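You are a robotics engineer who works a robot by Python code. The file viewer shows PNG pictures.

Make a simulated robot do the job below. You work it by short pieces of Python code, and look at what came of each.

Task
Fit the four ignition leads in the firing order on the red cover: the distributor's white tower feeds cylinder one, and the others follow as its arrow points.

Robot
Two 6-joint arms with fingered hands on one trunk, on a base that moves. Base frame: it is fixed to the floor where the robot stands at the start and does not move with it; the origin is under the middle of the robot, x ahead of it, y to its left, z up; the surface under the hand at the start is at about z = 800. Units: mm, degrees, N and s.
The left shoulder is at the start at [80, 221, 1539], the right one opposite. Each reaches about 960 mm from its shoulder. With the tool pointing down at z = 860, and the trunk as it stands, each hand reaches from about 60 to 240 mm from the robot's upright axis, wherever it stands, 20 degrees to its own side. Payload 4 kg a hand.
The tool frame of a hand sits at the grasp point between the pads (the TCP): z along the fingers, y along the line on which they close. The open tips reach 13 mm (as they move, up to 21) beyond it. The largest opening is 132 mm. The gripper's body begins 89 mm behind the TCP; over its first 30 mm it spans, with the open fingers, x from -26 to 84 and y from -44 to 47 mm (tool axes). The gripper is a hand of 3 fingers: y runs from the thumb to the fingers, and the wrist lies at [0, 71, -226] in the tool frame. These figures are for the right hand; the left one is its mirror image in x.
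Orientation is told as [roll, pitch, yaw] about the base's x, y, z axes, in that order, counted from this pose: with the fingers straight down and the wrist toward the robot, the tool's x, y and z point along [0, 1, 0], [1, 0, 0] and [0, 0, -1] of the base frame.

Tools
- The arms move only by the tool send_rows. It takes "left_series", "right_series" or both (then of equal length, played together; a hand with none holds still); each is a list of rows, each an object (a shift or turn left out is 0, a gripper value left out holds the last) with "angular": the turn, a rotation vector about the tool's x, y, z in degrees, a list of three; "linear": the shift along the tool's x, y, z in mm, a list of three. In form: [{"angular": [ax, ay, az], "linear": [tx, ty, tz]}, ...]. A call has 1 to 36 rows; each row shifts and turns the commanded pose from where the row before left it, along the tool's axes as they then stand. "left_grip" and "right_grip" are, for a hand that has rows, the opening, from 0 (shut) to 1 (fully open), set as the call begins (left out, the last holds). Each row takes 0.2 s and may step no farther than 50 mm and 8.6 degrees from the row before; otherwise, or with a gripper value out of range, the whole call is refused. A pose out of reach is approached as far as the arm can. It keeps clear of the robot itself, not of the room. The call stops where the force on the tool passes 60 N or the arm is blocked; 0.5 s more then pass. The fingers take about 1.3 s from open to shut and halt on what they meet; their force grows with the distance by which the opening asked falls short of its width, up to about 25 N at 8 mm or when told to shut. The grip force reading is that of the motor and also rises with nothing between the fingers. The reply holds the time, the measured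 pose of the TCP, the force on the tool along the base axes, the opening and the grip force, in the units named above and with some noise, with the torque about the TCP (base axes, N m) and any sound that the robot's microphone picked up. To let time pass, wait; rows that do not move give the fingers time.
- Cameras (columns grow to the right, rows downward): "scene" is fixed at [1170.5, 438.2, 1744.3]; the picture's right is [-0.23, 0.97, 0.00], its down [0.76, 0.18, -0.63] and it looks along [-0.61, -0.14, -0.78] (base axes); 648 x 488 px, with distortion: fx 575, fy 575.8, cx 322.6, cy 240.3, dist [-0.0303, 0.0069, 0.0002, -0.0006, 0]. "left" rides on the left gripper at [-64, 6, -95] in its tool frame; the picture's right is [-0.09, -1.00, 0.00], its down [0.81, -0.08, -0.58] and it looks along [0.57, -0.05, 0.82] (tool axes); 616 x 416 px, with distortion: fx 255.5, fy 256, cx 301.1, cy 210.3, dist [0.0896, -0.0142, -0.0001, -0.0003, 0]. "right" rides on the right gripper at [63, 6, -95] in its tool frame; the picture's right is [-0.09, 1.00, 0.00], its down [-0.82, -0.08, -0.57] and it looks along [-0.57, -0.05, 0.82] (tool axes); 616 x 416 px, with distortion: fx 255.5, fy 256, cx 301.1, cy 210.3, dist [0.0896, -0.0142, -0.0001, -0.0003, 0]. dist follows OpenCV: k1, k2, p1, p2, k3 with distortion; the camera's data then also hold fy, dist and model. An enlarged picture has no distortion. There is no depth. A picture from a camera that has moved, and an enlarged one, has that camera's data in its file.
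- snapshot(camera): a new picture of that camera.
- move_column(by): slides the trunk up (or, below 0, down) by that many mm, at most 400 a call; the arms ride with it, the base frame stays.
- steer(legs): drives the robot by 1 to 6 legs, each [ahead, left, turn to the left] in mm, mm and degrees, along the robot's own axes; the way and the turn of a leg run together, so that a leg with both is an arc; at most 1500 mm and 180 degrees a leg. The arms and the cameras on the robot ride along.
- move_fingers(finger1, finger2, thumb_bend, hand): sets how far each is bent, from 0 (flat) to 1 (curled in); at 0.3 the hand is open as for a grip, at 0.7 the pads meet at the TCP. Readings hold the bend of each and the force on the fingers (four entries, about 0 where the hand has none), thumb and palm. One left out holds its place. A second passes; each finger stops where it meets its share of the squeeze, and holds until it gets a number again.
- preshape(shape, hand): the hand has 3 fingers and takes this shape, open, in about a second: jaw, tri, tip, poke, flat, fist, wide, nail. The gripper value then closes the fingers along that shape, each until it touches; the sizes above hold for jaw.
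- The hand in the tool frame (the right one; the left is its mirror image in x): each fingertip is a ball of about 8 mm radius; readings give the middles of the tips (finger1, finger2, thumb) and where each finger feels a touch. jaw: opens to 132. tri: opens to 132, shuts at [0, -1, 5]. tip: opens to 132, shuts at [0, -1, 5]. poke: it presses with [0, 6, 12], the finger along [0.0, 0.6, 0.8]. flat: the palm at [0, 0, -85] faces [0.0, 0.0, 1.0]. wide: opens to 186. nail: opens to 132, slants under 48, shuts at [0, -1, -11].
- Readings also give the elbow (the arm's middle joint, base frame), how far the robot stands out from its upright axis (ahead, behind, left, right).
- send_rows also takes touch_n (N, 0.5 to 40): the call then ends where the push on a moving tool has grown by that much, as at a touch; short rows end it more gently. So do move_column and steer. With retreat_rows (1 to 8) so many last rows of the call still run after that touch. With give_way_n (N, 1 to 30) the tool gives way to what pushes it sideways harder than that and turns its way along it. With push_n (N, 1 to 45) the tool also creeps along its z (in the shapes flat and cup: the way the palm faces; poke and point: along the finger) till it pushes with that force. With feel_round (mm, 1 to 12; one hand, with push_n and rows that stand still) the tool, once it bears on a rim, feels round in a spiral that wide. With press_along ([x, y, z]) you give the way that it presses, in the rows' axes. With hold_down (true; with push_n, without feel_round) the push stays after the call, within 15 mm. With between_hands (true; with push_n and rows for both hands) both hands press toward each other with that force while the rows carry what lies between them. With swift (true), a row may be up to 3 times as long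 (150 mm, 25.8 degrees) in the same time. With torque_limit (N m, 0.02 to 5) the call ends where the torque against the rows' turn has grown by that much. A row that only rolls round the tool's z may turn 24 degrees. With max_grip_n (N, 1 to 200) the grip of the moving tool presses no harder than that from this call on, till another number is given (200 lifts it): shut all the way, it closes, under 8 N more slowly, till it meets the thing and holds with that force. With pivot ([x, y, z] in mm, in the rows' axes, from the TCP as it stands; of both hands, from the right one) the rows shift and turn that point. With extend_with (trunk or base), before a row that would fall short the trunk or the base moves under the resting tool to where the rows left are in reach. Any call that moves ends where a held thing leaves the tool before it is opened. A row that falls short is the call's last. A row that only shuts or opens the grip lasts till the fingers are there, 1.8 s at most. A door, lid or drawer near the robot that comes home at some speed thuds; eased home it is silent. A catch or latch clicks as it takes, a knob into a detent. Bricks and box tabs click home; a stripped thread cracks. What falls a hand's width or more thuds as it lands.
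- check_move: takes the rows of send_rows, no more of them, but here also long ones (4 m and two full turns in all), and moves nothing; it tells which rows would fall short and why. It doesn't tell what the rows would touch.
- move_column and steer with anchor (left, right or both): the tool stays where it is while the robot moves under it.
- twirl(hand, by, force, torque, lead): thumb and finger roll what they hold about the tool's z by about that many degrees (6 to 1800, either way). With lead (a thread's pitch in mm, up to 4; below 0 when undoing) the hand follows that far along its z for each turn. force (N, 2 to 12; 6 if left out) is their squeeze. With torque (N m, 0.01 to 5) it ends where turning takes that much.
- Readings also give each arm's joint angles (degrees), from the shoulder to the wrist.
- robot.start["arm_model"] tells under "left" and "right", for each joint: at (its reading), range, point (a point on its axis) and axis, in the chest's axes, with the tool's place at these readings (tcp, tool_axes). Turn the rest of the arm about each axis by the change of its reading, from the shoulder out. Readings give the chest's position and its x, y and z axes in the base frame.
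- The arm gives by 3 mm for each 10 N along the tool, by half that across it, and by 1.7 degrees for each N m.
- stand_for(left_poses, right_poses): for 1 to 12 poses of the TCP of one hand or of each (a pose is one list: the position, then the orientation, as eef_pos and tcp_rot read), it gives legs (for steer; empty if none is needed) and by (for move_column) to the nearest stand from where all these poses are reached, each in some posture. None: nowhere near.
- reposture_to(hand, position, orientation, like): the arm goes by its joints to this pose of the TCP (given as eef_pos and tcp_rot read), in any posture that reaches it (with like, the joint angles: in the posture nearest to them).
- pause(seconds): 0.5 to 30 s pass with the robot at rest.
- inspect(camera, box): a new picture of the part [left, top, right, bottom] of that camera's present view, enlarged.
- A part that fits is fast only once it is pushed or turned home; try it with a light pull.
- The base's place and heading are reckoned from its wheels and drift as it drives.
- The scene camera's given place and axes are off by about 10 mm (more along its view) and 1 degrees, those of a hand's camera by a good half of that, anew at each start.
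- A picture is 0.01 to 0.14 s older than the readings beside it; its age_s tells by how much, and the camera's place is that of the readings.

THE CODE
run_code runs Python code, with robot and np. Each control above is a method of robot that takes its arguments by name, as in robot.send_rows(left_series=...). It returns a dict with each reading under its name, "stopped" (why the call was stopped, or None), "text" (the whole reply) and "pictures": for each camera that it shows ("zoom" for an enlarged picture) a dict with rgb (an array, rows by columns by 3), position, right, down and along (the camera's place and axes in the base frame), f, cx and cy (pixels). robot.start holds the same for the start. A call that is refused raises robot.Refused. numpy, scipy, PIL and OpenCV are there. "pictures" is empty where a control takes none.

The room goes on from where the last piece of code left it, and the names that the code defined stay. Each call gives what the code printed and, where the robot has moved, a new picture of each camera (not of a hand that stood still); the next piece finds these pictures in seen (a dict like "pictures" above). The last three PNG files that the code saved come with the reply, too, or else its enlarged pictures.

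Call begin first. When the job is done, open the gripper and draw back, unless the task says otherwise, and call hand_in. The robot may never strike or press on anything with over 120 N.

Request:
begin()

```text
The code runs in /workdir/runs/start0.
time: 0.0
left_eef_pos: [728.3, 222.1, 1007.1]
left_tcp_rot: [-0.2, -28.6, 0.0]
left_force: [-0.4, 0.4, 0.0]
left_wrist_torque: [0.07, 0.01, 0.04]
left_grip_width: 131.8
left_finger_force: 0.2
left_shape: jaw
left_bend: [0.3, 0.3, 0.3]
left_finger forces: [0.1, 0.0, 0.0, 0.0, 0.0, 0.0]
left_fingertips: [[-12.0, 74.1, 3.9], [11.5, 74.2, 4.6], [0.0, -74.6, 3.8]]
left_joint angles: [0.0, 36.7, 0.0, 56.5, 0.0, -104.5, 0.0]
left_elbow: [337.0, 220.3, 1259.7]
right_eef_pos: [560.6, 84.7, 985.5]
right_tcp_rot: [-0.1, 0.2, 0.0]
right_force: [-0.9, 0.2, 0.2]
right_wrist_torque: [0.01, -0.01, 0.0]
right_grip_width: 131.9
right_finger_force: 0.0
right_shape: jaw
right_bend: [0.3, 0.3, 0.3]
right_finger forces: [0.1, 0.0, 0.1, 0.0, 0.1, 0.0]
right_fingertips: [[11.7, 74.3, 4.8], [-12.8, 73.8, 5.5], [-0.3, -74.7, 4.0]]
right_joint angles: [-29.1, 45.7, 0.0, 35.4, 20.2, -115.8, 32.2]
right_elbow: [338.4, -78.4, 1306.8]
trunk travel left (down, up): [-791.0, 49.0]
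robot x, y, heading: [-1.3, -2.5, 0.1]
stands out: [807.0, 290.0, 294.0, 317.0]
chest position: [5.0, 1.2, 1538.5]
chest axes: [[1.0, 0.0, -0.0035], [0.0, 1.0, -0.0009], [0.0035, 0.0009, 1.0]]
at 0 s; pictures: scene, right, left
```

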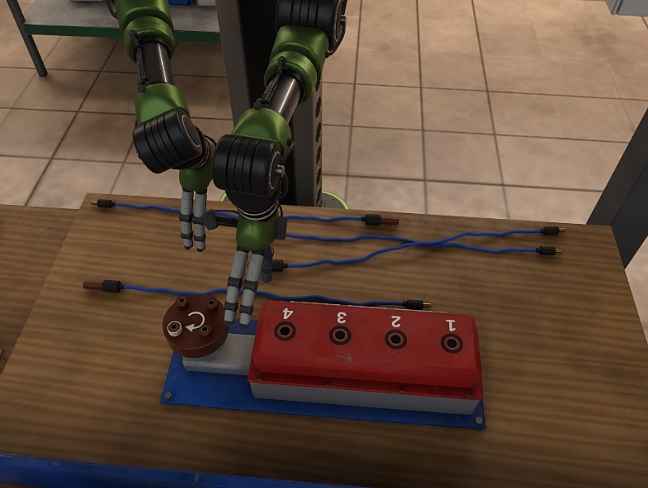

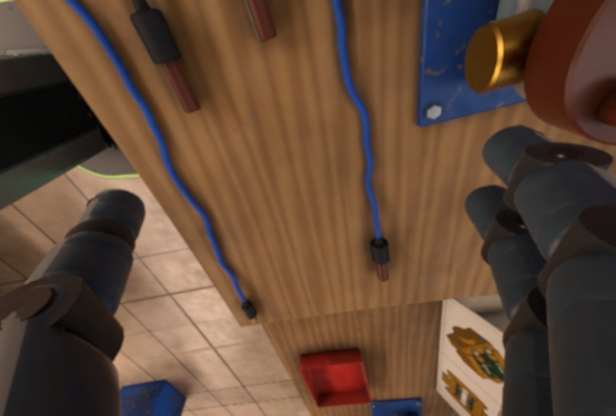

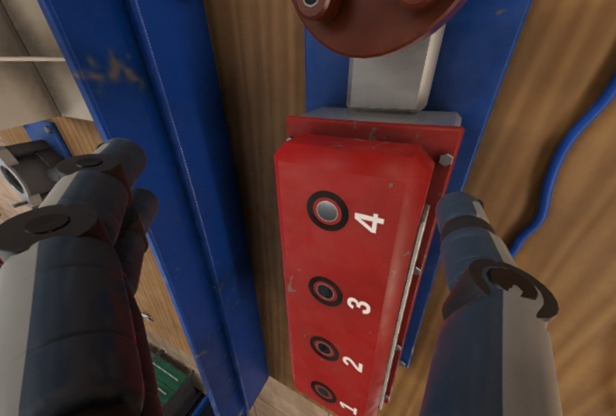

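```python
print(robot.start.keys())
print(robot.start["arm_model"])
for k,v in robot.start["pictures"].items():
    print(k,{a:b for a,b in v.items() if a!='rgb'})
r=robot.inspect(camera="scene",box=[150,270,290,390])
r=robot.inspect(camera="scene",box=[240,280,500,440])
r=robot.inspect(camera="scene",box=[60,170,330,330])
```

```text
dict_keys(['stopped', 'text', 'time', 'left_eef_pos', 'left_tcp_rot', 'left_force', 'left_wrist_torque', 'left_grip_width', 'left_finger_force', 'left_shape', 'left_bend', 'left_finger forces', 'left_fingertips', 'left_joint angles', 'left_elbow', 'right_eef_pos', 'right_tcp_rot', 'right_force', 'right_wrist_torque', 'right_grip_width', 'right_finger_force', 'right_shape', 'right_bend', 'right_finger forces', 'right_fingertips', 'right_joint angles', 'right_elbow', 'trunk travel left (down, up)', 'robot x, y, heading', 'stands out', 'chest position', 'chest axes', 'pictures', 'arm_model'])
{'left': {'at': [0.0, 36.73, 0.0, 56.53, 0.0, -104.47, 0.0], 'range': [[-107.0, 107.0], [-66.0, 124.0], [0.0, 0.0], [2.0, 147.0], [-164.0, 164.0], [-115.0, 115.0], [-172.0, 172.0]], 'point': [[74.2, 219.4, 104.2], [74.5, 219.5, 0.6], [142.1, 219.6, -89.3], [330.2, 219.7, -276.3], [441.7, 219.8, -307.6], [673.9, 219.7, -293.6], [660.5, 219.8, -362.3]], 'axis': [[-0.0035, -0.0009, 1.0], [0.0, -1.0, -0.0009], [0.0, 0.0, 0.0], [0.0, -1.0, -0.0009], [-0.9982, 0.0, -0.0603], [0.0, -1.0, -0.0009], [0.191, -0.0009, 0.9816]], 'slides': [False, False, False, False, False, False, False], 'tcp': [721.4, 220.0, -525.2], 'tool_axes': [[0.0, 1.0, 0.0009], [0.8747, -0.0004, 0.4846], [0.4846, 0.0008, -0.8747]]}, 'right': {'at': [-29.05, 45.73, 0.0, 35.41, 20.22, -115.82, 32.21], 'range': [[-107.0, 107.0], [-66.0, 124.0], [0.0, 0.0], [2.0, 147.0], [-164.0, 164.0], [-115.0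, 115.0], [-172.0, 172.0]], 'point': [[74.2, -222.3, 103.8], [74.5, -222.2, 0.2], [145.2, -183.0, -78.0], [333.3, -78.7, -233.3], [422.9, -29.0, -287.3], [623.9, 82.6, -322.3], [579.2, 82.7, -376.2]], 'axis': [[0.0035, 0.0009, -1.0], [0.4856, -0.8742, 0.0009], [0.0, 0.0, 0.0], [0.4856, -0.8742, 0.0009], [0.8643, 0.48, -0.1505], [0.4104, -0.8458, -0.3408], [-0.6383, 0.0005, -0.7698]], 'slides': [False, False, False, False, False, False, False], 'tcp': [554.5, 82.8, -548.3], 'tool_axes': [[-0.0001, 1.0, 0.0007], [1.0, 0.0001, 0.0059], [0.0059, 0.0007, -1.0]]}}
scene {'position': array([1170.5,  438.2, 1744.3]), 'right': array([-0.2263,  0.9741,  0.    ]), 'down': array([ 0.7585,  0.1762, -0.6274]), 'along': array([-0.6111, -0.1419, -0.7787]), 'f': 575.0, 'cx': 322.6, 'cy': 240.3, 'fy': 575.8, 'dist': array([-0.0303,  0.0069,  0.0002, -0.0006,  0.    ]), 'model': 'radial', 'age_s': 0.083}
right {'position': array([ 569.2,  148.6, 1079.2]), 'right': array([ 0.9957, -0.0922, -0.0023]), 'down': array([-0.0741, -0.8138,  0.5765]), 'along': array([-0.055 , -0.5738, -0.8171]), 'f': 255.5, 'cx': 301.1, 'cy': 210.3, 'fy': 256.0, 'dist': array([ 0.0896, -0.0142, -0.0001, -0.0003,  0.    ]), 'model': 'radial', 'age_s': 0.049}
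left {'position': array([ 689.9,  157.4, 1093.8]), 'right': array([-0.8744, -0.0942, -0.4759]), 'down': array([-0.3427,  0.8144,  0.4684]), 'along': array([ 0.3433,  0.5726, -0.7445]), 'f': 255.5, 'cx': 301.1, 'cy': 210.3, 'fy': 256.0, 'dist': array([ 0.0896, -0.0142, -0.0001, -0.0003,  0.    ]), 'model': 'radial', 'age_s': 0.028}
at 0 s; pictures: 002_zoom.png, 003_zoom.png, 004_zoom.png
```

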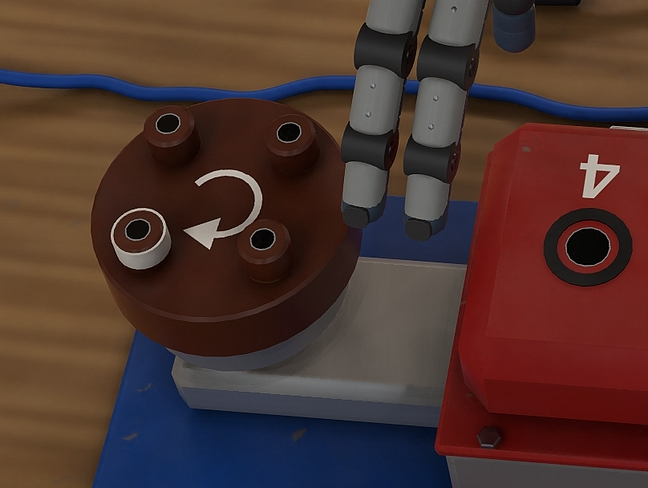

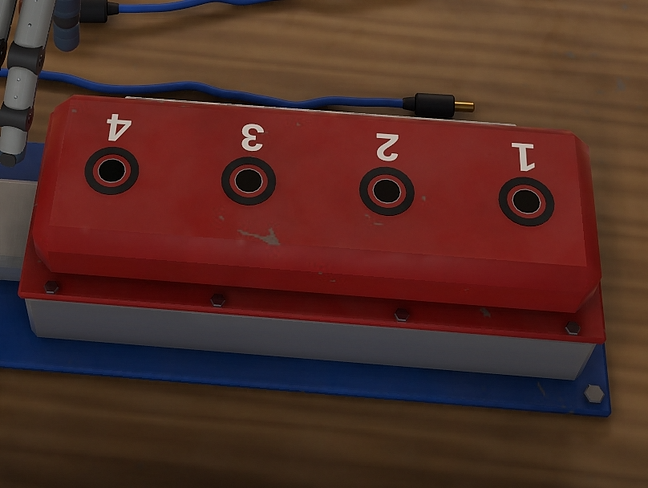

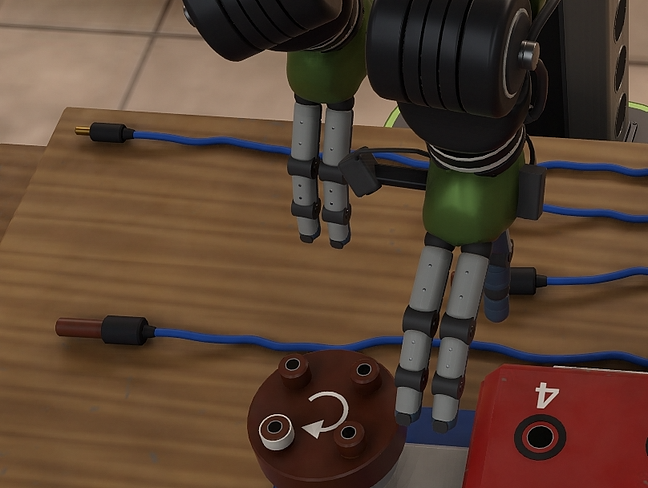

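```python
import cv2, time
from scipy.spatial.transform import Rotation as Rot
from PIL import Image
np.set_printoptions(precision=1,suppress=True,linewidth=160)
R0=np.array([[0,1,0],[1,0,0],[0,0,-1.]]).T
def rpy2R(rpy): return Rot.from_euler('xyz',rpy,degrees=True).as_matrix()@R0
def R2rpy(R): return Rot.from_matrix(R@R0.T).as_euler('xyz',degrees=True)
def Kof(p): return np.array([[p['f'],0,p['cx']],[0,p.get('fy',p['f']),p['cy']],[0,0,1.]])
def Dof(p):
    d=p.get('dist',None)
    return np.zeros(5) if d is None else np.array(d,float)
def Cof(p):
    M=np.array([p['right'],p['down'],p['along']],float).T
    u,s,vt=np.linalg.svd(M); return u@vt
def ray(p,uv):
    n=cv2.undistortPointsIter(np.array([[uv]],float),Kof(p),Dof(p),None,None,(3,50,1e-9))[0,0]
    d=Cof(p)@np.array([n[0],n[1],1.]); return np.array(p['position'],float),d/np.linalg.norm(d)
def onz(p,uv,z):
    o,d=ray(p,uv); return o+d*(z-o[2])/d[2]
def proj(p,X):
    X=np.atleast_2d(np.array(X,float)); Xc=(X-p['position'])@Cof(p)
    return cv2.projectPoints(Xc,np.zeros(3),np.zeros(3),Kof(p),Dof(p))[0][:,0]
def tri(obs):
    A=np.zeros((3,3));b=np.zeros(3);rs=[]
    for p,uv in obs:
        o,d=ray(p,uv);M=np.eye(3)-np.outer(d,d);A+=M;b+=M@o;rs.append((o,M))
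    X=np.linalg.solve(A,b); return X,np.array([np.linalg.norm(M@(X-o)) for o,M in rs])
S=robot.start['pictures']
S0=S
print('cyl4',tri([(S['scene'],(285,331)),(S['left'],(327,211))]))
print('cyl3',tri([(S['scene'],(340,335)),(S['left'],(325,291))]))
print('cyl2',tri([(S['scene'],(395.5,339)),(S['left'],(324,349))]))
print('cyl1',tri([(S['scene'],(452,343)),(S['left'],(323,392))]))
for n,uv in dict(A_pin=(92,203),A_body=(104,204),A_boot=(398,222),A_bb=(372,219),B_pin=(563,230),C_pin=(562,251),C_bb=(279,266),D_boot=(84,285),D_bb=(112,287),D_pb=(413,304),D_pin=(430,304)).items():
    print(n,onz(S['scene'],uv,810))
print(tri([(S['scene'],(112,287)),(S['right'],(379,251))]))
print(tri([(S['scene'],(104,204)),(S['right'],(249,309))]))
for uv in [(174.5,326.5),(181.5,300),(212,302),(205.5,328)]:
    print(onz(S['scene'],uv,930))
r=robot.inspect(camera="scene",box=[340,190,590,330])
r=robot.inspect(camera="left",box=[330,150,490,416])
r=robot.inspect(camera="right",box=[100,0,320,150])
```

```text
cyl4 (array([736.8, 272.1, 938.7]), array([4.6, 4.6]))
cyl3 (array([724.4, 360. , 938.2]), array([4.5, 4.5]))
cyl2 (array([711.7, 447.8, 939.1]), array([3.8, 3.8]))
cyl1 (array([699.2, 535.9, 939.6]), array([3.8, 3.8]))
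A_pin [ 449.6 -252.7  810. ]
A_body [ 446.3 -225.3  810. ]
A_boot [351.7 413.9 810. ]
A_bb [356.  358.1 810. ]
B_pin [294.  760.3 810. ]
C_pin [352.8 756.5 810. ]
C_bb [521.8 197.4 810. ]
D_boot [ 653.8 -164.8  810. ]
D_bb [ 645.5 -108.6  810. ]
D_pb [550.6 472.3 810. ]
D_pin [543.3 504.1 810. ]
(array([ 651.6, -103.3,  824.4]), array([2.9, 2.9]))
(array([ 450.4, -220.3,  820.8]), array([3.5, 3.5]))
[761.   95.9 930. ]
[710.5  87.9 930. ]
[702.5 139.3 930. ]
[752.1 146.1 930. ]
at 0 s; pictures: 005_zoom.png, 006_zoom.png, 007_zoom.png
```

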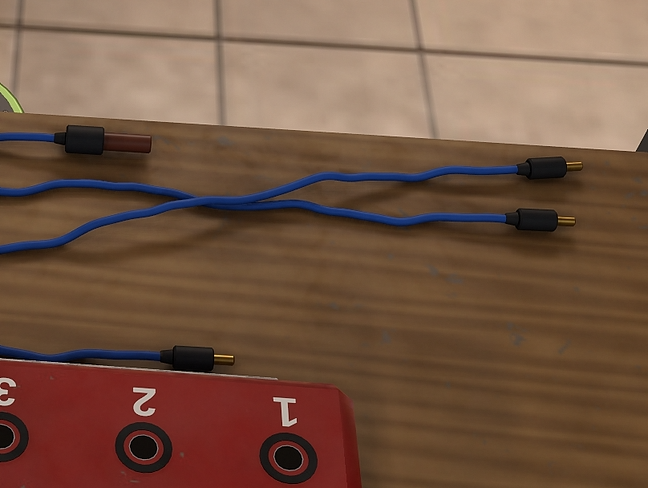

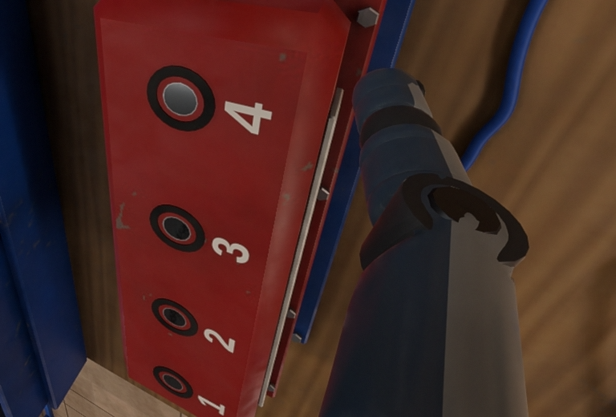

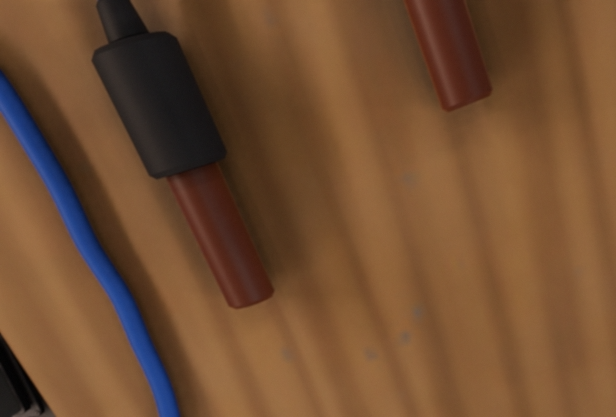

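```python
from scipy.optimize import least_squares
AM=robot.start['arm_model']
JI=[0,1,3,4,5,6]
def rod(a,th):
    a=np.asarray(a,float);a=a/np.linalg.norm(a);K=np.array([[0,-a[2],a[1]],[a[2],0,-a[0]],[-a[1],a[0],0]])
    return np.eye(3)+np.sin(th)*K+(1-np.cos(th))*K@K
def fk(hand,q,full=False):
    m=AM[hand];R=np.eye(3);t=np.zeros(3);pts=[];axs=[]
    for k,j in enumerate(JI):
        p=np.array(m['point'][j]);a=np.array(m['axis'][j])
        pts.append(R@p+t);axs.append(R@a)
        Rj=rod(a,np.radians(q[k]-m['at'][j]))
        t=t+R@(p-Rj@p);R=R@Rj
    P=R@np.array(m['tcp'])+t;T=R@np.array(m['tool_axes']).T
    return (P,T,np.array(pts),np.array(axs)) if full else (P,T)
def lims(hand): return np.array([AM[hand]['range'][j] for j in JI])
def ik1(hand,P,T,q0,it=40):
    q=np.array(q0,float)
    for i in range(it):
        p,R,pts,axs=fk(hand,q,True)
        e=np.r_[P-p,200*Rot.from_matrix(T@R.T).as_rotvec()]
        if np.linalg.norm(e)<0.3: return (q+180)%360-180,True
        J=np.vstack([np.cross(axs,p-pts).T,200*axs.T])
        dq=np.linalg.solve(J.T@J+30*np.eye(6),J.T@e)
        n=np.abs(dq).max()
        if n>0.5:dq*=0.5/n
        q+=np.degrees(dq)
    return q,False
last=dict(robot.start)
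def chest(r=None):
    r=r or last
    return np.array(r['chest position'],float),np.array(r['chest axes'],float).T
def margin(hand,q):
    L=lims(hand);return np.minimum(q-L[:,0],L[:,1]-q).min()
def ikall(hand,P,T,ch=None):
    c,C=ch or chest()
    Pc=C.T@(np.array(P,float)-c);Tc=C.T@T
    out=[]
    q,ok=ik1(hand,Pc,Tc,[0,40,60,30,-60,0])
    if not ok: q,ok=ik1(hand,Pc,Tc,[0,40,60,-60,60,90])
    if not ok: return out
    q2=q.copy();q2[3]+=180;q2[5]+=180
    # flipped wrist
    for s in (q,np.r_[q2[:4],-q[4],q2[5]]):
        qq,ok=ik1(hand,Pc,Tc,s)
        if ok: out.append((qq,margin(hand,qq)))
    return out
for h in('left','right'):
    print(ikall(h,last[h+'_eef_pos'],rpy2R(last[h+'_tcp_rot'])))
    print(fk(h,[0,0,0,0,0,0],True)[2])
for uv in [(86,194),(611,226),(0,455),(300,475),(160,402),(485,428)]:
    print(onz(S['scene'],uv,805))
for yaw in range(-180,180,30):
    print(yaw,[(q.round(),round(m)) for q,m in ikall('left',[520,300,820],rpy2R([0,0,yaw]),(np.array([5,1,1400.]),np.eye(3)))])
```

```text
[(array([   0.2,   37.8,   54.2,    0.1, -103.3,   -0.3]), np.float64(11.67257512561278)), (array([   0.2,   37.8,   54.2, -179.9,  103.3,  179.7]), np.float64(-15.884622933978562))]
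[[  74.2  219.4  104.2]
 [  74.5  219.5    0.6]
 [ 113.8  219.8 -374.2]
 [  76.2  220.  -483.8]
 [  77.   220.1 -716.4]
 [  77.2  220.2 -786.4]]
[(array([ -29. ,   47.9,   30.7,   19.9, -113.8,   31.3]), np.float64(1.2036422666837154)), (array([ -29. ,   47.9,   30.7, -160.1,  113.8, -148.7]), np.float64(1.203642266683687))]
[[  74.2 -222.3  103.8]
 [  74.5 -222.2    0.2]
 [ 113.9 -221.8 -374.7]
 [  76.3 -221.8 -484.2]
 [  77.1 -221.6 -716.8]
 [  77.4 -221.4 -786.8]]
[ 423.6 -282.7  805. ]
[253.8 864.5 805. ]
[ 988.6 -142.9  805. ]
[906.  340.1 805. ]
[843.2  75.7 805. ]
[763.3 622.  805. ]
-180 [(array([ 12.,  -1., 100.,   9., -61., 166.]), 6), (array([  12.,   -1.,  100., -171.,   61.,  -14.]), -7)]
-150 [(array([   7.,   -0.,  100.,  -17.,  -63., -154.]), 18), (array([  7.,  -0., 100., 163.,  63.,  26.]), 1)]
-120 [(array([   3.,    3.,   95.,  -34.,  -77., -121.]), 38), (array([  3.,   3.,  95., 146.,  77.,  59.]), 18)]
-90 [(array([  1.,   9.,  89., -40., -95., -96.]), 20), (array([  1.,   9.,  89., 140.,  95.,  84.]), 20)]
-60 [(array([   2.,   15.,   81.,  -38., -112.,  -72.]), 3), (array([  2.,  15.,  81., 142., 112., 108.]), 3)]
-30 [(array([   5.,   19.,   75.,  -27., -125.,  -45.]), -10), (array([  5.,  19.,  75., 153., 125., 135.]), -10)]
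0 [(array([   9.,   21.,   71.,   -8., -132.,  -12.]), -17), (array([  9.,  21.,  71., 172., 132., 168.]), -17)]
30 [(array([  13.,   21.,   72.,   15., -131.,   23.]), -16), (array([  13.,   21.,   72., -165.,  131., -157.]), -16)]
60 [(array([  16.,   18.,   77.,   31., -122.,   54.]), -7), (array([  16.,   18.,   77., -149.,  122., -126.]), -7)]
90 [(array([  19.,   13.,   84.,   40., -107.,   80.]), 8), (array([  19.,   13.,   84., -140.,  107., -100.]), 8)]
120 [(array([ 19.,   7.,  91.,  39., -90., 104.]), 25), (array([  19.,    7.,   91., -141.,   90.,  -76.]), 23)]
150 [(array([ 17.,   2.,  97.,  30., -72., 131.]), 41), (array([  17.,    2.,   97., -150.,   72.,  -49.]), 14)]
at 0 s; pictures: none, as the robot has not moved
```

```python
def Rhp(hand,h,p,roll=0):
    h=np.radians(h);p=np.radians(p)
    z=np.array([np.cos(h)*np.cos(p),np.sin(h)*np.cos(p),-np.sin(p)])
    c=np.array([np.cos(h)*np.sin(p),np.sin(h)*np.sin(p),np.cos(p)])
    x=c if hand=='right' else -c
    R=np.array([x,np.cross(z,x),z]).T
    return R@rod([0,0,1],np.radians(roll))
for zc in (1350,1450,1580):
  print('chest z',zc)
  for name,P,p in (('pick',[450,220,820],90),('ins',[700,220,965],0)):
    print(name)
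    for h in range(-120,150,30):
        s=ikall('left',P,Rhp('left',h,p),(np.array([5,1,zc]),np.eye(3)))
        s=sorted(s,key=lambda a:a[0][4])
        print('  ',h,[(q.round().astype(int).tolist(),round(m)) for q,m in s])
```

```text
chest z 1350
pick
   -120 [([-5, 9, 98, -26, -141, -40], -26), ([-5, 9, 98, 154, 141, 140], -26)]
   -90 [([0, 10, 96, 0, -146, 0], -31), ([0, 10, 96, -180, 146, -180], -31)]
   -60 [([5, 8, 98, 26, -141, 40], -26), ([5, 8, 98, -154, 141, -140], -26)]
   -30 [([8, 5, 102, 39, -127, 70], -12), ([8, 5, 102, -141, 127, -110], -12)]
   0 [([11, 0, 108, 42, -111, 94], 4), ([11, 0, 108, -138, 111, -86], 4)]
   30 [([10, -5, 114, 37, -92, 117], 23), ([10, -5, 114, -143, 92, -63], 21)]
   60 [([6, -10, 118, 23, -75, 144], 28), ([6, -10, 118, -157, 75, -36], 7)]
   90 [([0, -12, 120, 0, -68, -180], -8), ([0, -12, 120, 180, 68, 0], -16)]
   120 [([-7, -10, 118, -23, -76, -144], 28), ([-7, -10, 118, 157, 76, 36], 7)]
ins
   -120 []
   -90 []
   -60 []
   -30 [([21, 17, 72, 90, -91, 0], 24), ([21, 17, 72, -90, 91, 180], -8)]
   0 [([10, 3, 91, 87, -50, 5], 56), ([10, 3, 91, -93, 50, -175], -3)]
   30 [([-8, 2, 93, 29, -5, 61], 54), ([-8, 2, 93, -151, 5, -119], 13)]
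   60 [([-20, 15, 76, -89, -40, 179], -7), ([-20, 15, 76, 91, 40, -1], 71)]
   90 [([-22, 41, 34, -95, -73, -164], 8), ([-22, 41, 34, 85, 73, 16], 32)]
   120 []
chest z 1450
pick
   -120 [([-5, 8, 82, -20, -125, -31], -10), ([-5, 8, 82, 160, 125, 149], -10)]
   -90 [([0, 9, 80, 0, -129, 0], -14), ([0, 9, 80, -180, 129, -180], -16)]
   -60 [([5, 8, 82, 20, -125, 32], -10), ([5, 8, 82, -160, 125, -148], -10)]
   -30 [([8, 4, 86, 33, -114, 59], 1), ([8, 4, 86, -147, 114, -121], 1)]
   0 [([11, -1, 92, 40, -98, 83], 17), ([11, -1, 92, -140, 98, -97], 17)]
   30 [([10, -6, 98, 38, -79, 106], 36), ([10, -6, 98, -142, 79, -74], 22)]
   60 [([6, -11, 102, 26, -60, 137], 35), ([6, -11, 102, -154, 60, -43], 10)]
   90 [([0, -13, 104, 0, -51, -180], -8), ([0, -13, 104, 180, 51, 0], -16)]
   120 [([-7, -11, 102, -26, -60, -137], 35), ([-7, -11, 102, 154, 60, 43], 10)]
ins
   -120 []
   -90 []
   -60 []
   -30 [([21, 24, 45, 90, -91, -21], 24), ([21, 24, 45, -90, 91, 159], 13)]
   0 [([10, 6, 70, 101, -51, -17], 63), ([10, 6, 70, -79, 51, 163], 9)]
   30 [([-8, 5, 72, 170, -13, -80], -6), ([-8, 5, 72, -10, 13, 100], 70)]
   60 [([-20, 20, 52, -111, -43, -152], 20), ([-20, 20, 52, 69, 43, 28], 50)]
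   90 []
   120 []
chest z 1580
pick
   -120 [([-5, 16, 47, -16, -100, -23], 15), ([-5, 16, 47, 164, 100, 157], 0)]
   -90 [([0, 18, 44, 0, -103, 0], 12), ([0, 18, 44, -180, 103, -180], -16)]
   -60 [([5, 16, 47, 16, -100, 23], 15), ([5, 16, 47, -164, 100, -157], 0)]
   -30 [([8, 12, 54, 30, -93, 46], 22), ([8, 12, 54, -150, 93, -134], 14)]
   0 [([11, 6, 62, 40, -80, 67], 35), ([11, 6, 62, -140, 80, -113], 24)]
   30 [([10, -1, 69, 44, -61, 90], 54), ([10, -1, 69, -136, 61, -90], 28)]
   60 [([6, -5, 74, 36, -41, 122], 50), ([6, -5, 74, -144, 41, -58], 20)]
   90 [([0, -7, 76, 0, -29, -180], -8), ([0, -7, 76, 180, 29, 0], -16)]
   120 [([-7, -5, 74, -36, -41, -122], 50), ([-7, -5, 74, 144, 41, 58], 20)]
ins
   -120 []
   -90 []
   -60 []
   -30 []
   0 []
   30 []
   60 []
   90 []
   120 []
at 0 s; pictures: none, as the robot has not moved
```

```python
from scipy.spatial.transform import Slerp
LOG=[]
def upd(r):
    global last
    last={**last,**{k:v for k,v in r.items() if k!='pictures'}}
    if r.get('stopped'): print('STOPPED:',r['stopped'])
    for l in r.get('text','').split('\n'):
        if 'sound' in l.lower() or 'heard' in l.lower(): print('  >>',l)
    return r
def pose(hand,r=None):
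    r=r or last
    return np.array(r[hand+'_eef_pos'],float),rpy2R(r[hand+'_tcp_rot'])
def qnow(hand): return np.array(last[hand+'_joint angles'])[JI]
def st(hand):
    P,R=pose(hand)
    print(hand,'P',P,'rpy',np.array(last[hand+'_tcp_rot']),'F',last[hand+'_force'],'w',last[hand+'_grip_width'],'ff',last[hand+'_finger_force'],'q',qnow(hand),'t',last['time'])
def poses2rows(P0,Ra,ps):
    rows=[]
    for P,R in ps:
        rows.append({'linear':(Ra.T@(P-P0)).tolist(),'angular':np.degrees(Rot.from_matrix(Ra.T@R).as_rotvec()).tolist()})
        P0,Ra=P,R
    return rows
def line(P0,Ra,P1,Rb,step=25,ang=5,nmin=1):
    rv=Rot.from_matrix(Ra.T@Rb).as_rotvec()
    n=max(nmin,int(np.ceil(max(np.linalg.norm(P1-P0)/step,np.degrees(np.linalg.norm(rv))/ang))))
    return [(P0+(P1-P0)*i/n,Ra@Rot.from_rotvec(rv*i/n).as_matrix()) for i in range(1,n+1)]
def track(hand,ps,q=None,ch=None):
    c,C=ch or chest();q=qnow(hand) if q is None else q;Q=[]
    for P,R in ps:
        qn,ok=ik1(hand,C.T@(P-c),C.T@R,q)
        if not ok: return None
        q=q+(qn-q+180)%360-180;Q.append(q.copy())
    return np.array(Q)
def play(hand,ps,grip=None,**kw):
    P0,Ra=pose(hand);rows=poses2rows(P0,Ra,ps)
    for i in range(0,len(rows),36):
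        a={hand+'_series':rows[i:i+36]}
        if grip is not None:a[hand+'_grip']=grip
        r=upd(robot.send_rows(**a,**kw))
        if r['stopped']:break
    return r
def path(hand,wps,step=25,ang=5):
    P0,Ra=pose(hand);ps=[]
    for P,R in wps:
        P=P0 if P is None else np.array(P,float);R=Ra if R is None else R
        ps+=line(P0,Ra,P,R,step,ang);P0,Ra=P,R
    return ps
def chk(hand,ps,verbose=True):
    Q=track(hand,ps)
    if Q is None:
        if verbose:print('unreachable')
        return -99
    m=[margin(hand,q) for q in Q];dq=np.abs(np.diff(np.vstack([qnow(hand),Q]),axis=0)).max()
    if verbose: print('margin min %.0f end %.0f maxdq %.0f qend'%(min(m),m[-1],dq),Q[-1].round())
    return min(m)
def go(hand,P=None,R=None,step=25,ang=5,mm=-1,wps=None,**kw):
    ps=path(hand,wps or [(P,R)],step,ang)
    m=chk(hand,ps,False)
    if m<mm:
        chk(hand,ps);raise Exception('path margin %s'%m)
    return play(hand,ps,**kw)
def snap(cam):
    r=robot.snapshot(camera=cam);upd(r);p=r['pictures'][cam];p['r']={k:v for k,v in last.items()};p['cam']=cam;return p
def save(name,*ims):
    ims=[i['rgb'] if isinstance(i,dict) else i for i in ims]
    H=max(i.shape[0] for i in ims)
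    Image.fromarray(np.hstack([np.pad(i,((0,H-i.shape[0]),(0,0),(0,0))) for i in ims]).astype(np.uint8)).save(name+'.png')
ps=path('right',[([520,0,1080],Rhp('right',60,80)),([480,-230,1120],Rhp('right',0,60))]);chk('right',ps)
ps=path('left',[([700,260,1100],None),([560,380,1060],Rhp('left',0,35))]);chk('left',ps)
```

```text
margin min -12 end 14 maxdq 11 qend [  15.   -7.  130.   47. -101.   82.]
margin min -7 end 26 maxdq 5 qend [ 38.  -1. 102.  63. -89.  37.]
at 0 s; pictures: none, as the robot has not moved
```

```python
wr=[([560,20,1000],Rhp('right',50,75)),([540,-100,1040],Rhp('right',10,60)),([520,-230,1080],Rhp('right',0,50))]
ps=path('right',wr);chk('right',ps);print(track('right',ps).round())
wl=[([720,260,1040],Rhp('left',-30,55)),([560,380,1060],Rhp('left',0,35))]
ps=path('left',wl);chk('left',ps);print(track('left',ps).round())
```

```text
margin min -1 end 26 maxdq 7 qend [ 15. -10. 121.  49. -86.  68.]
[[ -28.   43.   40.   23. -116.   35.]
 [ -26.   40.   46.   26. -116.   39.]
 [ -25.   37.   52.   29. -116.   43.]
 [ -23.   34.   57.   32. -115.   46.]
 [ -22.   31.   62.   35. -114.   50.]
 [ -21.   29.   66.   37. -113.   53.]
 [ -19.   27.   70.   39. -111.   56.]
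 [ -18.   24.   73.   41. -109.   59.]
 [ -17.   22.   76.   43. -107.   61.]
 [ -15.   19.   82.   43. -105.   64.]
 [ -14.   16.   86.   44. -103.   66.]
 [ -13.   13.   91.   44. -101.   68.]
 [ -11.   10.   95.   44.  -99.   70.]
 [ -10.    8.   98.   44.  -96.   72.]
 [  -9.    5.  102.   44.  -93.   74.]
 [  -7.    3.  105.   43.  -90.   76.]
 [  -6.    1.  108.   43.  -87.   77.]
 [  -5.   -2.  110.   43.  -84.   79.]
 [  -2.   -4.  113.   43.  -84.   77.]
 [   1.   -5.  115.   44.  -85.   76.]
 [   4.   -7.  117.   45.  -85.   74.]
 [   8.   -8.  119.   46.  -85.   72.]
 [  11.   -9.  120.   47.  -85.   70.]
 [  15.  -10.  121.   49.  -86.   68.]]
margin min 10 end 26 maxdq 9 qend [ 38.  -1. 102.  63. -89.  37.]
[[   1.   38.   54.    4. -104.    2.]
 [   3.   38.   54.    7. -105.    5.]
 [   4.   38.   54.   11. -105.    7.]
 [   5.   38.   54.   15. -105.   10.]
 [   6.   38.   54.   19. -105.   12.]
 [   8.   38.   54.   22. -105.   15.]
 [   9.   38.   54.   26. -105.   18.]
 [  10.   38.   55.   30. -105.   20.]
 [  11.   38.   55.   33. -105.   23.]
 [  12.   37.   55.   37. -104.   26.]
 [  13.   37.   56.   40. -103.   28.]
 [  14.   36.   56.   44. -103.   31.]
 [  15.   35.   57.   47. -102.   34.]
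 [  16.   35.   57.   51. -100.   36.]
 [  18.   29.   66.   52. -100.   38.]
 [  20.   24.   73.   54.  -99.   40.]
 [  22.   20.   79.   55.  -98.   40.]
 [  25.   16.   84.   56.  -97.   41.]
 [  27.   12.   89.   57.  -95.   41.]
 [  30.    9.   93.   59.  -94.   40.]
 [  32.    5.   96.   60.  -92.   39.]
 [  35.    2.   99.   62.  -91.   38.]
 [  38.   -1.  102.   63.  -89.   37.]]
at 0 s; pictures: none, as the robot has not moved
```

```python
go('right',wps=wr,mm=-2);st('right')
go('left',wps=wl);st('left')
```

```text
right P [562.   82.3 985.6] rpy [ 0.8  0.  -2.4] F [0.0, -0.4, -0.1] w 131.9 ff 0.0 q [ -28.3   44.5   37.6   21.9 -115.8   34. ] t 1.0
left P [ 559.6  379.9 1061.8] rpy [-55.   -0.1  89.8] F [-0.2, 0.3, 0.5] w 131.8 ff 0.0 q [ 38.   -1.5 102.9  63.3 -89.6  36.9] t 6.8
at 7 s; pictures: scene, left
```

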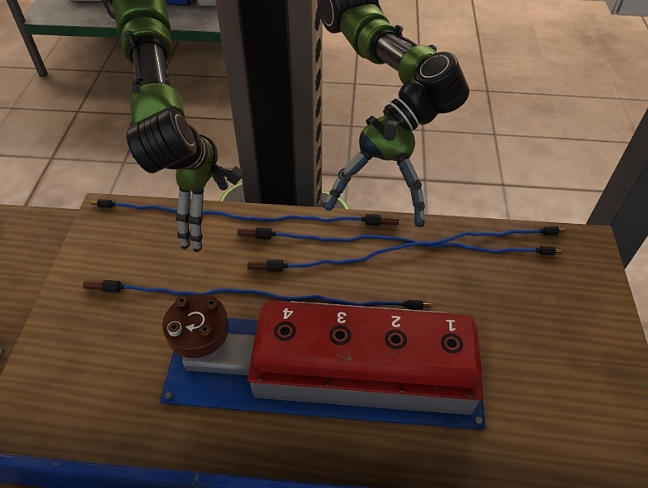

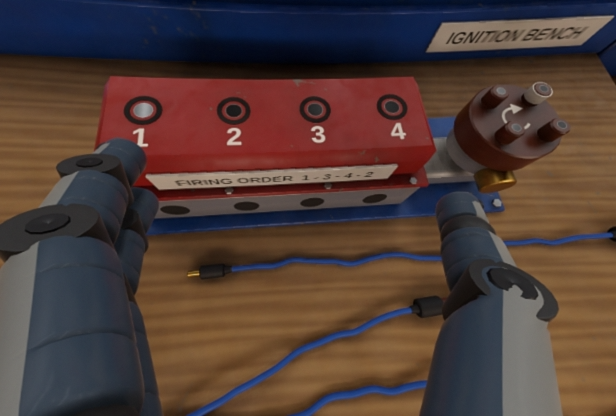

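```python
L1=snap('left')
r=robot.inspect(camera="left",box=[140,130,420,230])
r=robot.inspect(camera="left",box=[440,70,590,190])
ps=path('right',wr);P0,Ra=pose('right')
r=robot.check_move(right_series=poses2rows(P0,Ra,ps));print(r['text'])
```

```text
right hand would fall short: row 1, 2 (row 1: joint 5 at its end (1 is at the shoulder); short by 5.0 mm and 2.0 degrees; another posture of the arm reaches the last pose; with extend_with the robot looks for a place from which the rows are in reach)
right fingertips at the last pose, as now bent (base frame): [[532.0, -306.0, 1086.0], [514.0, -306.0, 1070.0], [522.0, -157.0, 1079.0]]
at 7 s; pictures: scene, 012_zoom.png, 013_zoom.png
```

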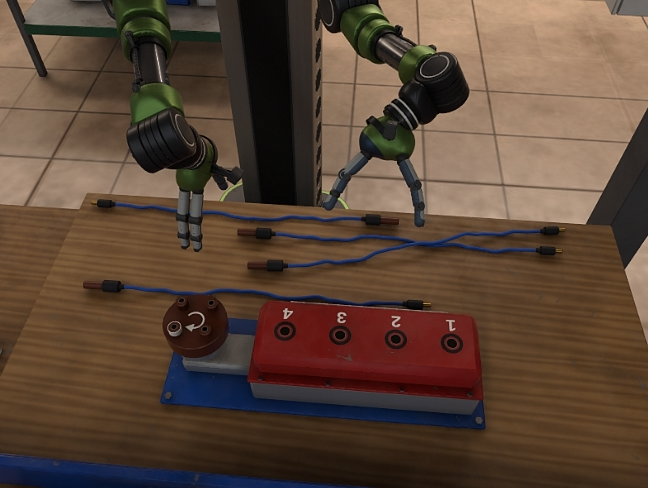

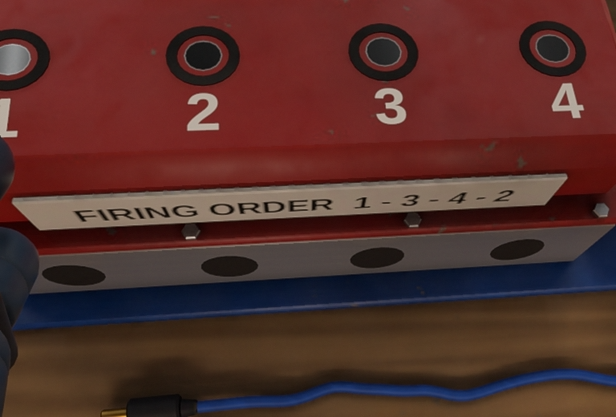

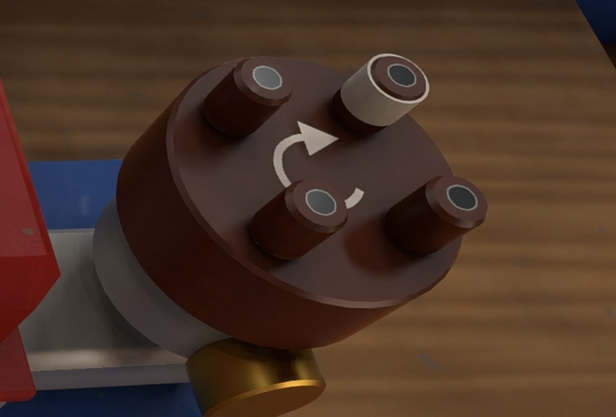

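```python
def upd(r):
    global last
    last={**last,**{k:v for k,v in r.items() if k!='pictures'}}
    if r.get('stopped'): print('STOPPED:',r['stopped'])
    known=('time','left_','right_','trunk travel','robot x','stands out','chest ')
    for l in r.get('text','').split('\n'):
        if l.strip() and not l.startswith(known): print('  >>',l)
    return r
wr2=[([575,80,995],rpy2R([0,-14,0]))]+wr
ps=path('right',wr2);chk('right',ps)
r=go('right',wps=wr2,mm=-2);st('right')
print(r['text'])
```

```text
margin min 0 end 26 maxdq 7 qend [ 15.  -9. 121.  49. -86.  68.]
  >> right hand out of reach, approached as far as the arm can: row 2 (row 2: joint 5 at its end (1 is at the shoulder); short by 6.0 mm and 5.0 degrees)
  >> right joints allow a turn about the tool's z of: [140.0, 0.0]
right P [569.2  82.9 986.7] rpy [ 0.7 -4.9 -1.4] F [-0.8, 0.7, 0.6] w 131.9 ff 0.0 q [ -29.1   41.3   44.7   19.3 -115.5   34. ] t 7.9
time: 7.9
left_eef_pos: [560.0, 379.8, 1061.7]
left_tcp_rot: [-54.9, -0.1, 89.7]
left_force: [0.3, -0.1, 0.8]
left_wrist_torque: [-0.01, -0.01, 0.0]
left_grip_width: 131.8
left_finger_force: 0.0
left_shape: jaw
left_bend: [0.3, 0.3, 0.3]
left_finger forces: [0.1, 0.0, 0.0, 0.0, 0.0, 0.0]
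left_fingertips: [[-12.0, 74.1, 3.9], [11.5, 74.2, 4.6], [0.0, -74.6, 3.8]]
left_joint angles: [38.0, -1.5, 0.0, 102.9, 63.3, -89.6, 36.9]
left_elbow: [100.8, 241.2, 1162.1]
right_eef_pos: [569.2, 82.9, 986.7]
right_tcp_rot: [0.7, -4.9, -1.4]
right_force: [-0.8, 0.7, 0.6]
right_wrist_torque: [0.01, 0.0, -0.02]
right_grip_width: 131.9
right_finger_force: 0.0
right_shape: jaw
right_bend: [0.3, 0.3, 0.3]
right_finger forces: [0.1, 0.0, 0.0, 0.1, 0.0, 0.0]
right_fingertips: [[11.7, 74.3, 4.8], [-12.8, 73.8, 5.5], [-0.3, -74.7, 4.0]]
right_joint angles: [-29.1, 41.3, 0.0, 44.7, 19.3, -115.5, 34.0]
right_elbow: [319.4, -85.8, 1282.5]
right hand out of reach, approached as far as the arm can: row 2 (row 2: joint 5 at its end (1 is at the shoulder); short by 6.0 mm and 5.0 degrees)
right joints allow a turn about the tool's z of: [140.0, 0.0]
trunk travel left (down, up): [-791.0, 49.0]
robot x, y, heading: [-1.3, -2.5, 0.1]
stands out: [686.0, 290.0, 517.0, 316.0]
chest position: [3.0, 1.9, 1538.8]
chest axes: [[1.0, 0.0, -0.0026], [0.0, 1.0, -0.0013], [0.0026, 0.0013, 1.0]]
at 8 s; pictures: scene, right
```

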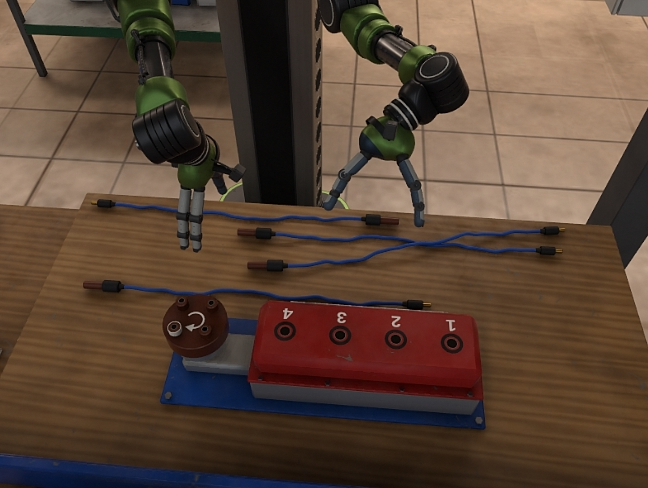

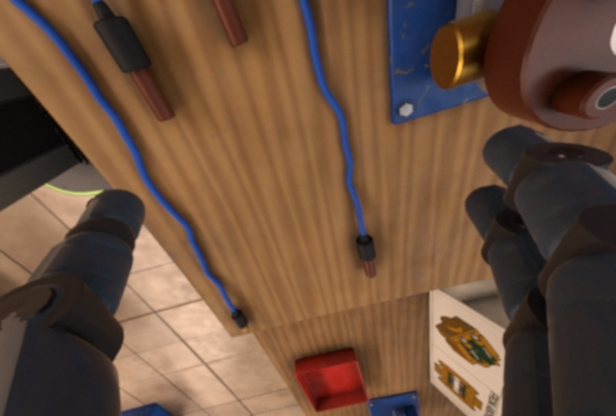

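```python
def fkw(hand,q,ch=None):
    c,C=ch or chest();p,R=fk(hand,q);return c+C@p,C@R
def ikbest(hand,P,R,qref=None,ch=None):
    s=ikall(hand,P,R,ch)
    if not s: raise Exception('no ik')
    qref=qnow(hand) if qref is None else qref
    s=[a for a in s if a[1]>0] or s
    return min(s,key=lambda a:np.abs(a[0]-qref).sum())[0]
def jpath(hand,P,R,step=25,ang=5,q1=None):
    P=np.array(P,float);P0,Ra=pose(hand);q0=ikbest(hand,P0,Ra)
    q0t=track(hand,[(P0,Ra)]);q0=q0t[0] if q0t is not None else qnow(hand)
    q1=ikbest(hand,P,R) if q1 is None else q1
    ts=np.linspace(0,1,201);fine=[fkw(hand,q0+(q1-q0)*t) for t in ts]
    ps=[];Pp,Rp=P0,Ra;tl=0
    for i in range(1,201):
        p,r=fine[i]
        if np.linalg.norm(p-Pp)>step or np.degrees(Rot.from_matrix(Rp.T@r).magnitude())>ang or np.abs(q1-q0).max()*(ts[i]-tl)>9:
            ps.append((p,r));Pp,Rp=p,r;tl=ts[i]
    ps.append((P,R));return ps
def show(ps,n=3):
    print(np.array([np.r_[p,r[:,2]*10] for p,r in ps[::n]+ps[-1:]]).round())
ps=jpath('right',[520,-230,1080],Rhp('right',0,50));chk('right',ps);show(ps)
play('right',ps);st('right')
```

```text
margin min 3 end 26 maxdq 5 qend [ 15.  -9. 121.  49. -86.  68.]
[[ 579.   66.  980.    1.    0.  -10.]
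 [ 601.   10.  970.    2.    1.  -10.]
 [ 608.  -49.  971.    3.    1.   -9.]
 [ 601. -106.  984.    4.    1.   -9.]
 [ 580. -159. 1009.    5.    1.   -9.]
 [ 547. -205. 1047.    6.    0.   -8.]
 [ 520. -230. 1080.    6.    0.   -8.]]
  >> right joints allow a turn about the tool's z of: [80.0, -60.0]
right P [ 516.2 -230.8 1080.8] rpy [ 39.8  -0.1 -90.1] F [1.1, -0.4, 0.6] w 131.9 ff 0.0 q [ 15.4 -10.4 122.3  48.5 -86.5  68.1] t 11.9
at 12 s; pictures: scene, right
```

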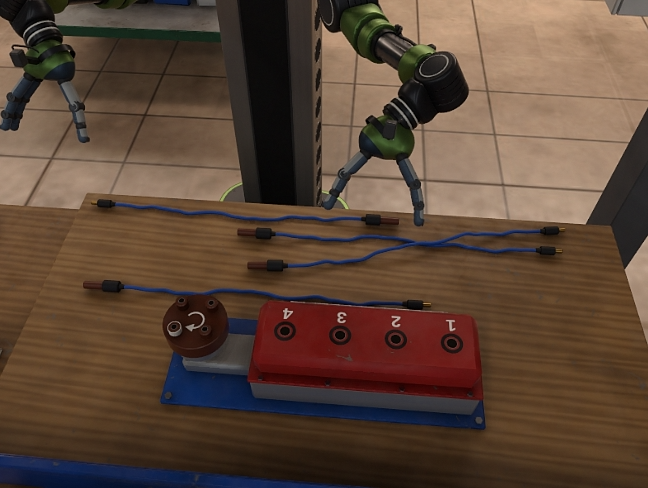

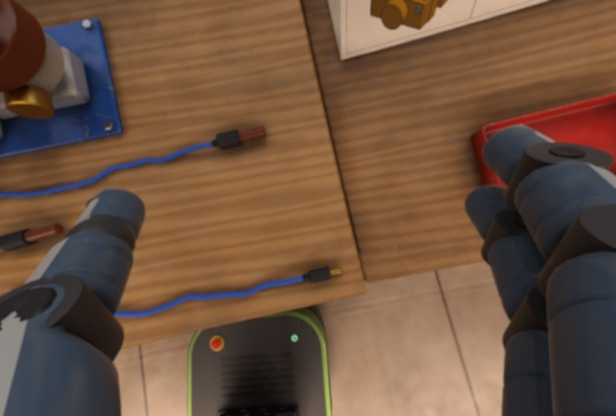

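```python
upd(robot.move_column(by=-90));st('left');st('right')
VL=[([560,380,1060],0,35),([600,450,1040],-25,20),([640,420,1050],30,40),([690,300,1060],60,50),([620,230,1040],10,25),([650,200,1030],-30,30),([690,300,1060],-50,45)]
VR=[([620,40,1040],30,30),([650,90,1040],0,30),([690,20,1040],70,35),([660,180,1060],45,40),([700,100,1060],-20,50)]
for hand,V in(('left',VL),('right',VR)):
    for P,h,p in V:
        print(hand,P,h,p,[(q.round().astype(int).tolist(),round(m)) for q,m in ikall(hand,P,Rhp(hand,h,p))])
```

```text
left P [559.7 377.8 973.1] rpy [-55.   -0.1  89.7] F [-0.4, 0.4, 0.3] w 131.8 ff 0.1 q [ 38.   -1.4 102.8  63.2 -89.6  37. ] t 13.5
right P [ 515.7 -230.6  991.9] rpy [ 39.8  -0.2 -90.1] F [0.3, 0.0, -0.9] w 131.9 ff 0.0 q [ 15.3 -10.4 122.6  48.4 -86.6  68.2] t 13.5
left [560, 380, 1060] 0 35 [([38, 2, 113, 64, -96, 50], 19), ([38, 2, 113, -116, 96, -130], 19)]
left [600, 450, 1040] -25 20 [([47, 23, 73, 76, -114, 13], 1), ([47, 23, 73, -104, 114, -167], 1)]
left [640, 420, 1050] 30 40 [([25, 8, 107, 39, -68, 78], 40), ([25, 8, 107, -141, 68, -102], 23)]
left [690, 300, 1060] 60 50 [([-1, 19, 98, -8, -64, 136], 36), ([-1, 19, 98, 172, 64, -44], -8)]
left [620, 230, 1040] 10 25 [([8, -7, 114, 50, -54, 57], 33), ([8, -7, 114, -130, 54, -123], 33)]
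left [650, 200, 1030] -30 30 [([17, 13, 92, 69, -97, 34], 18), ([17, 13, 92, -111, 97, -146], 18)]
left [690, 300, 1060] -50 45 [([24, 41, 60, 58, -124, 24], -9), ([24, 41, 60, -122, 124, -156], -9)]
right [620, 40, 1040] 30 30 [([-14, 7, 101, 58, -72, 50], 43), ([-14, 7, 101, -122, 72, -130], 42)]
right [650, 90, 1040] 0 30 [([-32, 11, 96, 16, -41, 93], 51), ([-32, 11, 96, -164, 41, -87], 0)]
right [690, 20, 1040] 70 35 [([-4, 41, 52, 63, -111, 17], 4), ([-4, 41, 52, -117, 111, -163], 4)]
right [660, 180, 1060] 45 40 [([-24, 30, 76, 55, -81, 54], 34), ([-24, 30, 76, -125, 81, -126], 34)]
right [700, 100, 1060] -20 50 [([-33, 30, 81, -1, -57, 128], 44), ([-33, 30, 81, 179, 57, -52], -15)]
at 14 s; pictures: scene, right, left
```

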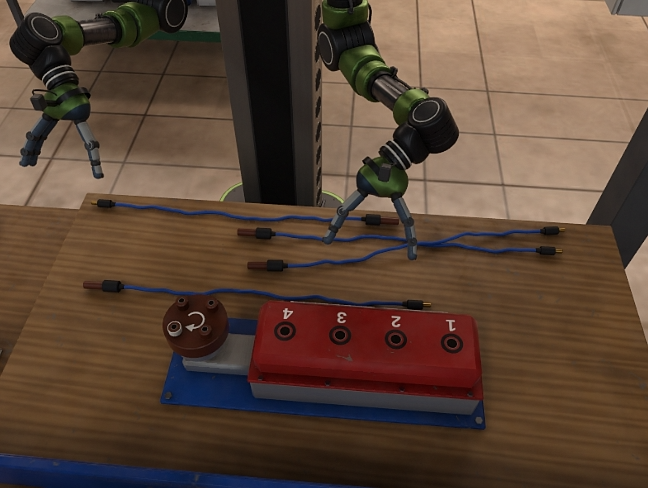

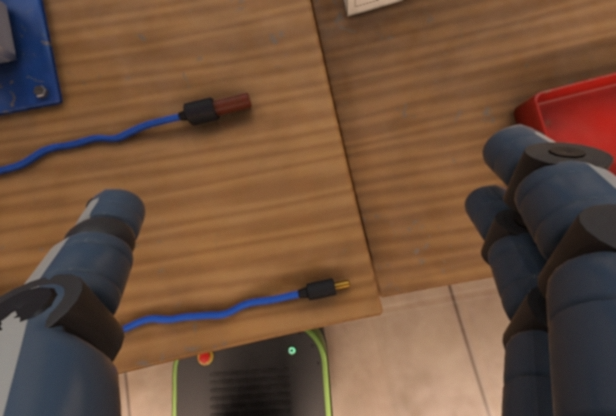

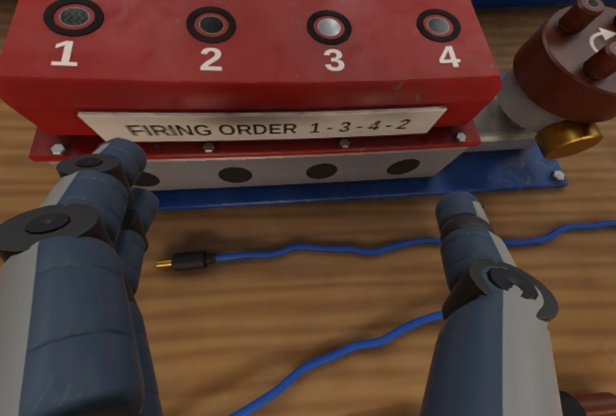

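```python
PT={'c1':[699,536,939],'c2':[712,448,939],'c3':[724,360,939],'c4':[737,272,939],'t1':[761,96,930],'t2':[710,88,930],'t3':[702,139,930],'t4':[752,146,930]}
PT={k:np.array(v,float) for k,v in PT.items()}
def zoom(cam,box):
    r=robot.inspect(camera=cam,box=[int(b) for b in box]);p=r['pictures']['zoom'];p['cam']=cam;p['r']=dict(last);return p
def zoomat(p,X,w=130):
    u,v=proj(p,X)[0];H,W=p['rgb'].shape[:2];h=w*H/W
    if (np.array(X)-p['position'])@p['along']<20 or not(5<u<W-5 and 5<v<H-5):return None
    l=np.clip(u-w/2,0,W-w);t=np.clip(v-h/2,0,H-h)
    return zoom(p['cam'],[l,t,l+w,t+h])
VIEWS=[]
def calview(cam):
    upd(robot.pause(seconds=0.6))
    p=snap(cam);z={}
    for k in('c1','c2','c3','c4'):
        z[k]=zoomat(p,PT[k],130)
    z['t']=zoomat(p,(PT['t1']+PT['t3'])/2,200 if cam!='scene' else 110)
    VIEWS.append((p,z));return p
calview('left')
ims=[]
for P,h,p in [([560,380,1060],0,35),([600,440,1040],-18,20),([640,420,1050],30,40),([690,300,1060],60,50),([620,230,1040],10,25),([650,200,1030],-30,30)]:
    go('left',P,Rhp('left',h,p));ims.append(calview('left')['rgb'])
st('left')
save('cal',np.vstack([np.hstack(ims[:3]),np.hstack(ims[3:])]))
print({a:b for a,b in VIEWS[-1][1]['t'].items() if a not in('rgb','r')})
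print({a:b for a,b in VIEWS[-1][0].items() if a not in('rgb','r')})
```

```text
>> taken
  >> left joints allow a turn about the tool's z of: [230.0, -110.0]
  >> taken
  >> left joints allow a turn about the tool's z of: [190.0, -140.0]
  >> taken
  >> left joints allow a turn about the tool's z of: [270.0, -60.0]
  >> taken
  >> left joints allow a turn about the tool's z of: [80.0, -20.0]
  >> taken
  >> left joints allow a turn about the tool's z of: [280.0, -60.0]
  >> taken
  >> left joints allow a turn about the tool's z of: [210.0, -120.0]
  >> taken
left P [ 650.3  200.6 1030.5] rpy [-60.1   0.2  59.6] F [-0.3, -1.0, -0.8] w 131.8 ff 0.0 q [ 17.8  12.3  92.8  68.8 -97.6  33.6] t 31.4
{'position': array([ 610.7,  230.7, 1131.6]), 'right': array([-0.5, -0.9,  0.1]), 'down': array([-0.8,  0.4, -0.4]), 'along': array([ 0.3, -0.3, -0.9]), 'f': 799.4, 'cx': 223.8, 'cy': 394.0, 'age_s': 0.019, 'cam': 'left'}
{'position': array([ 610.7,  230.7, 1131.6]), 'right': array([-0.5, -0.9,  0.1]), 'down': array([-0.8,  0.4, -0.4]), 'along': array([ 0.3, -0.3, -0.9]), 'f': 255.5, 'cx': 301.1, 'cy': 210.3, 'fy': 256.0, 'dist': array([ 0.1, -0. , -0. , -0. ,  0. ]), 'model': 'radial', 'age_s': 0.019, 'cam': 'left'}
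at 31 s; pictures: scene, left, cal.png
```

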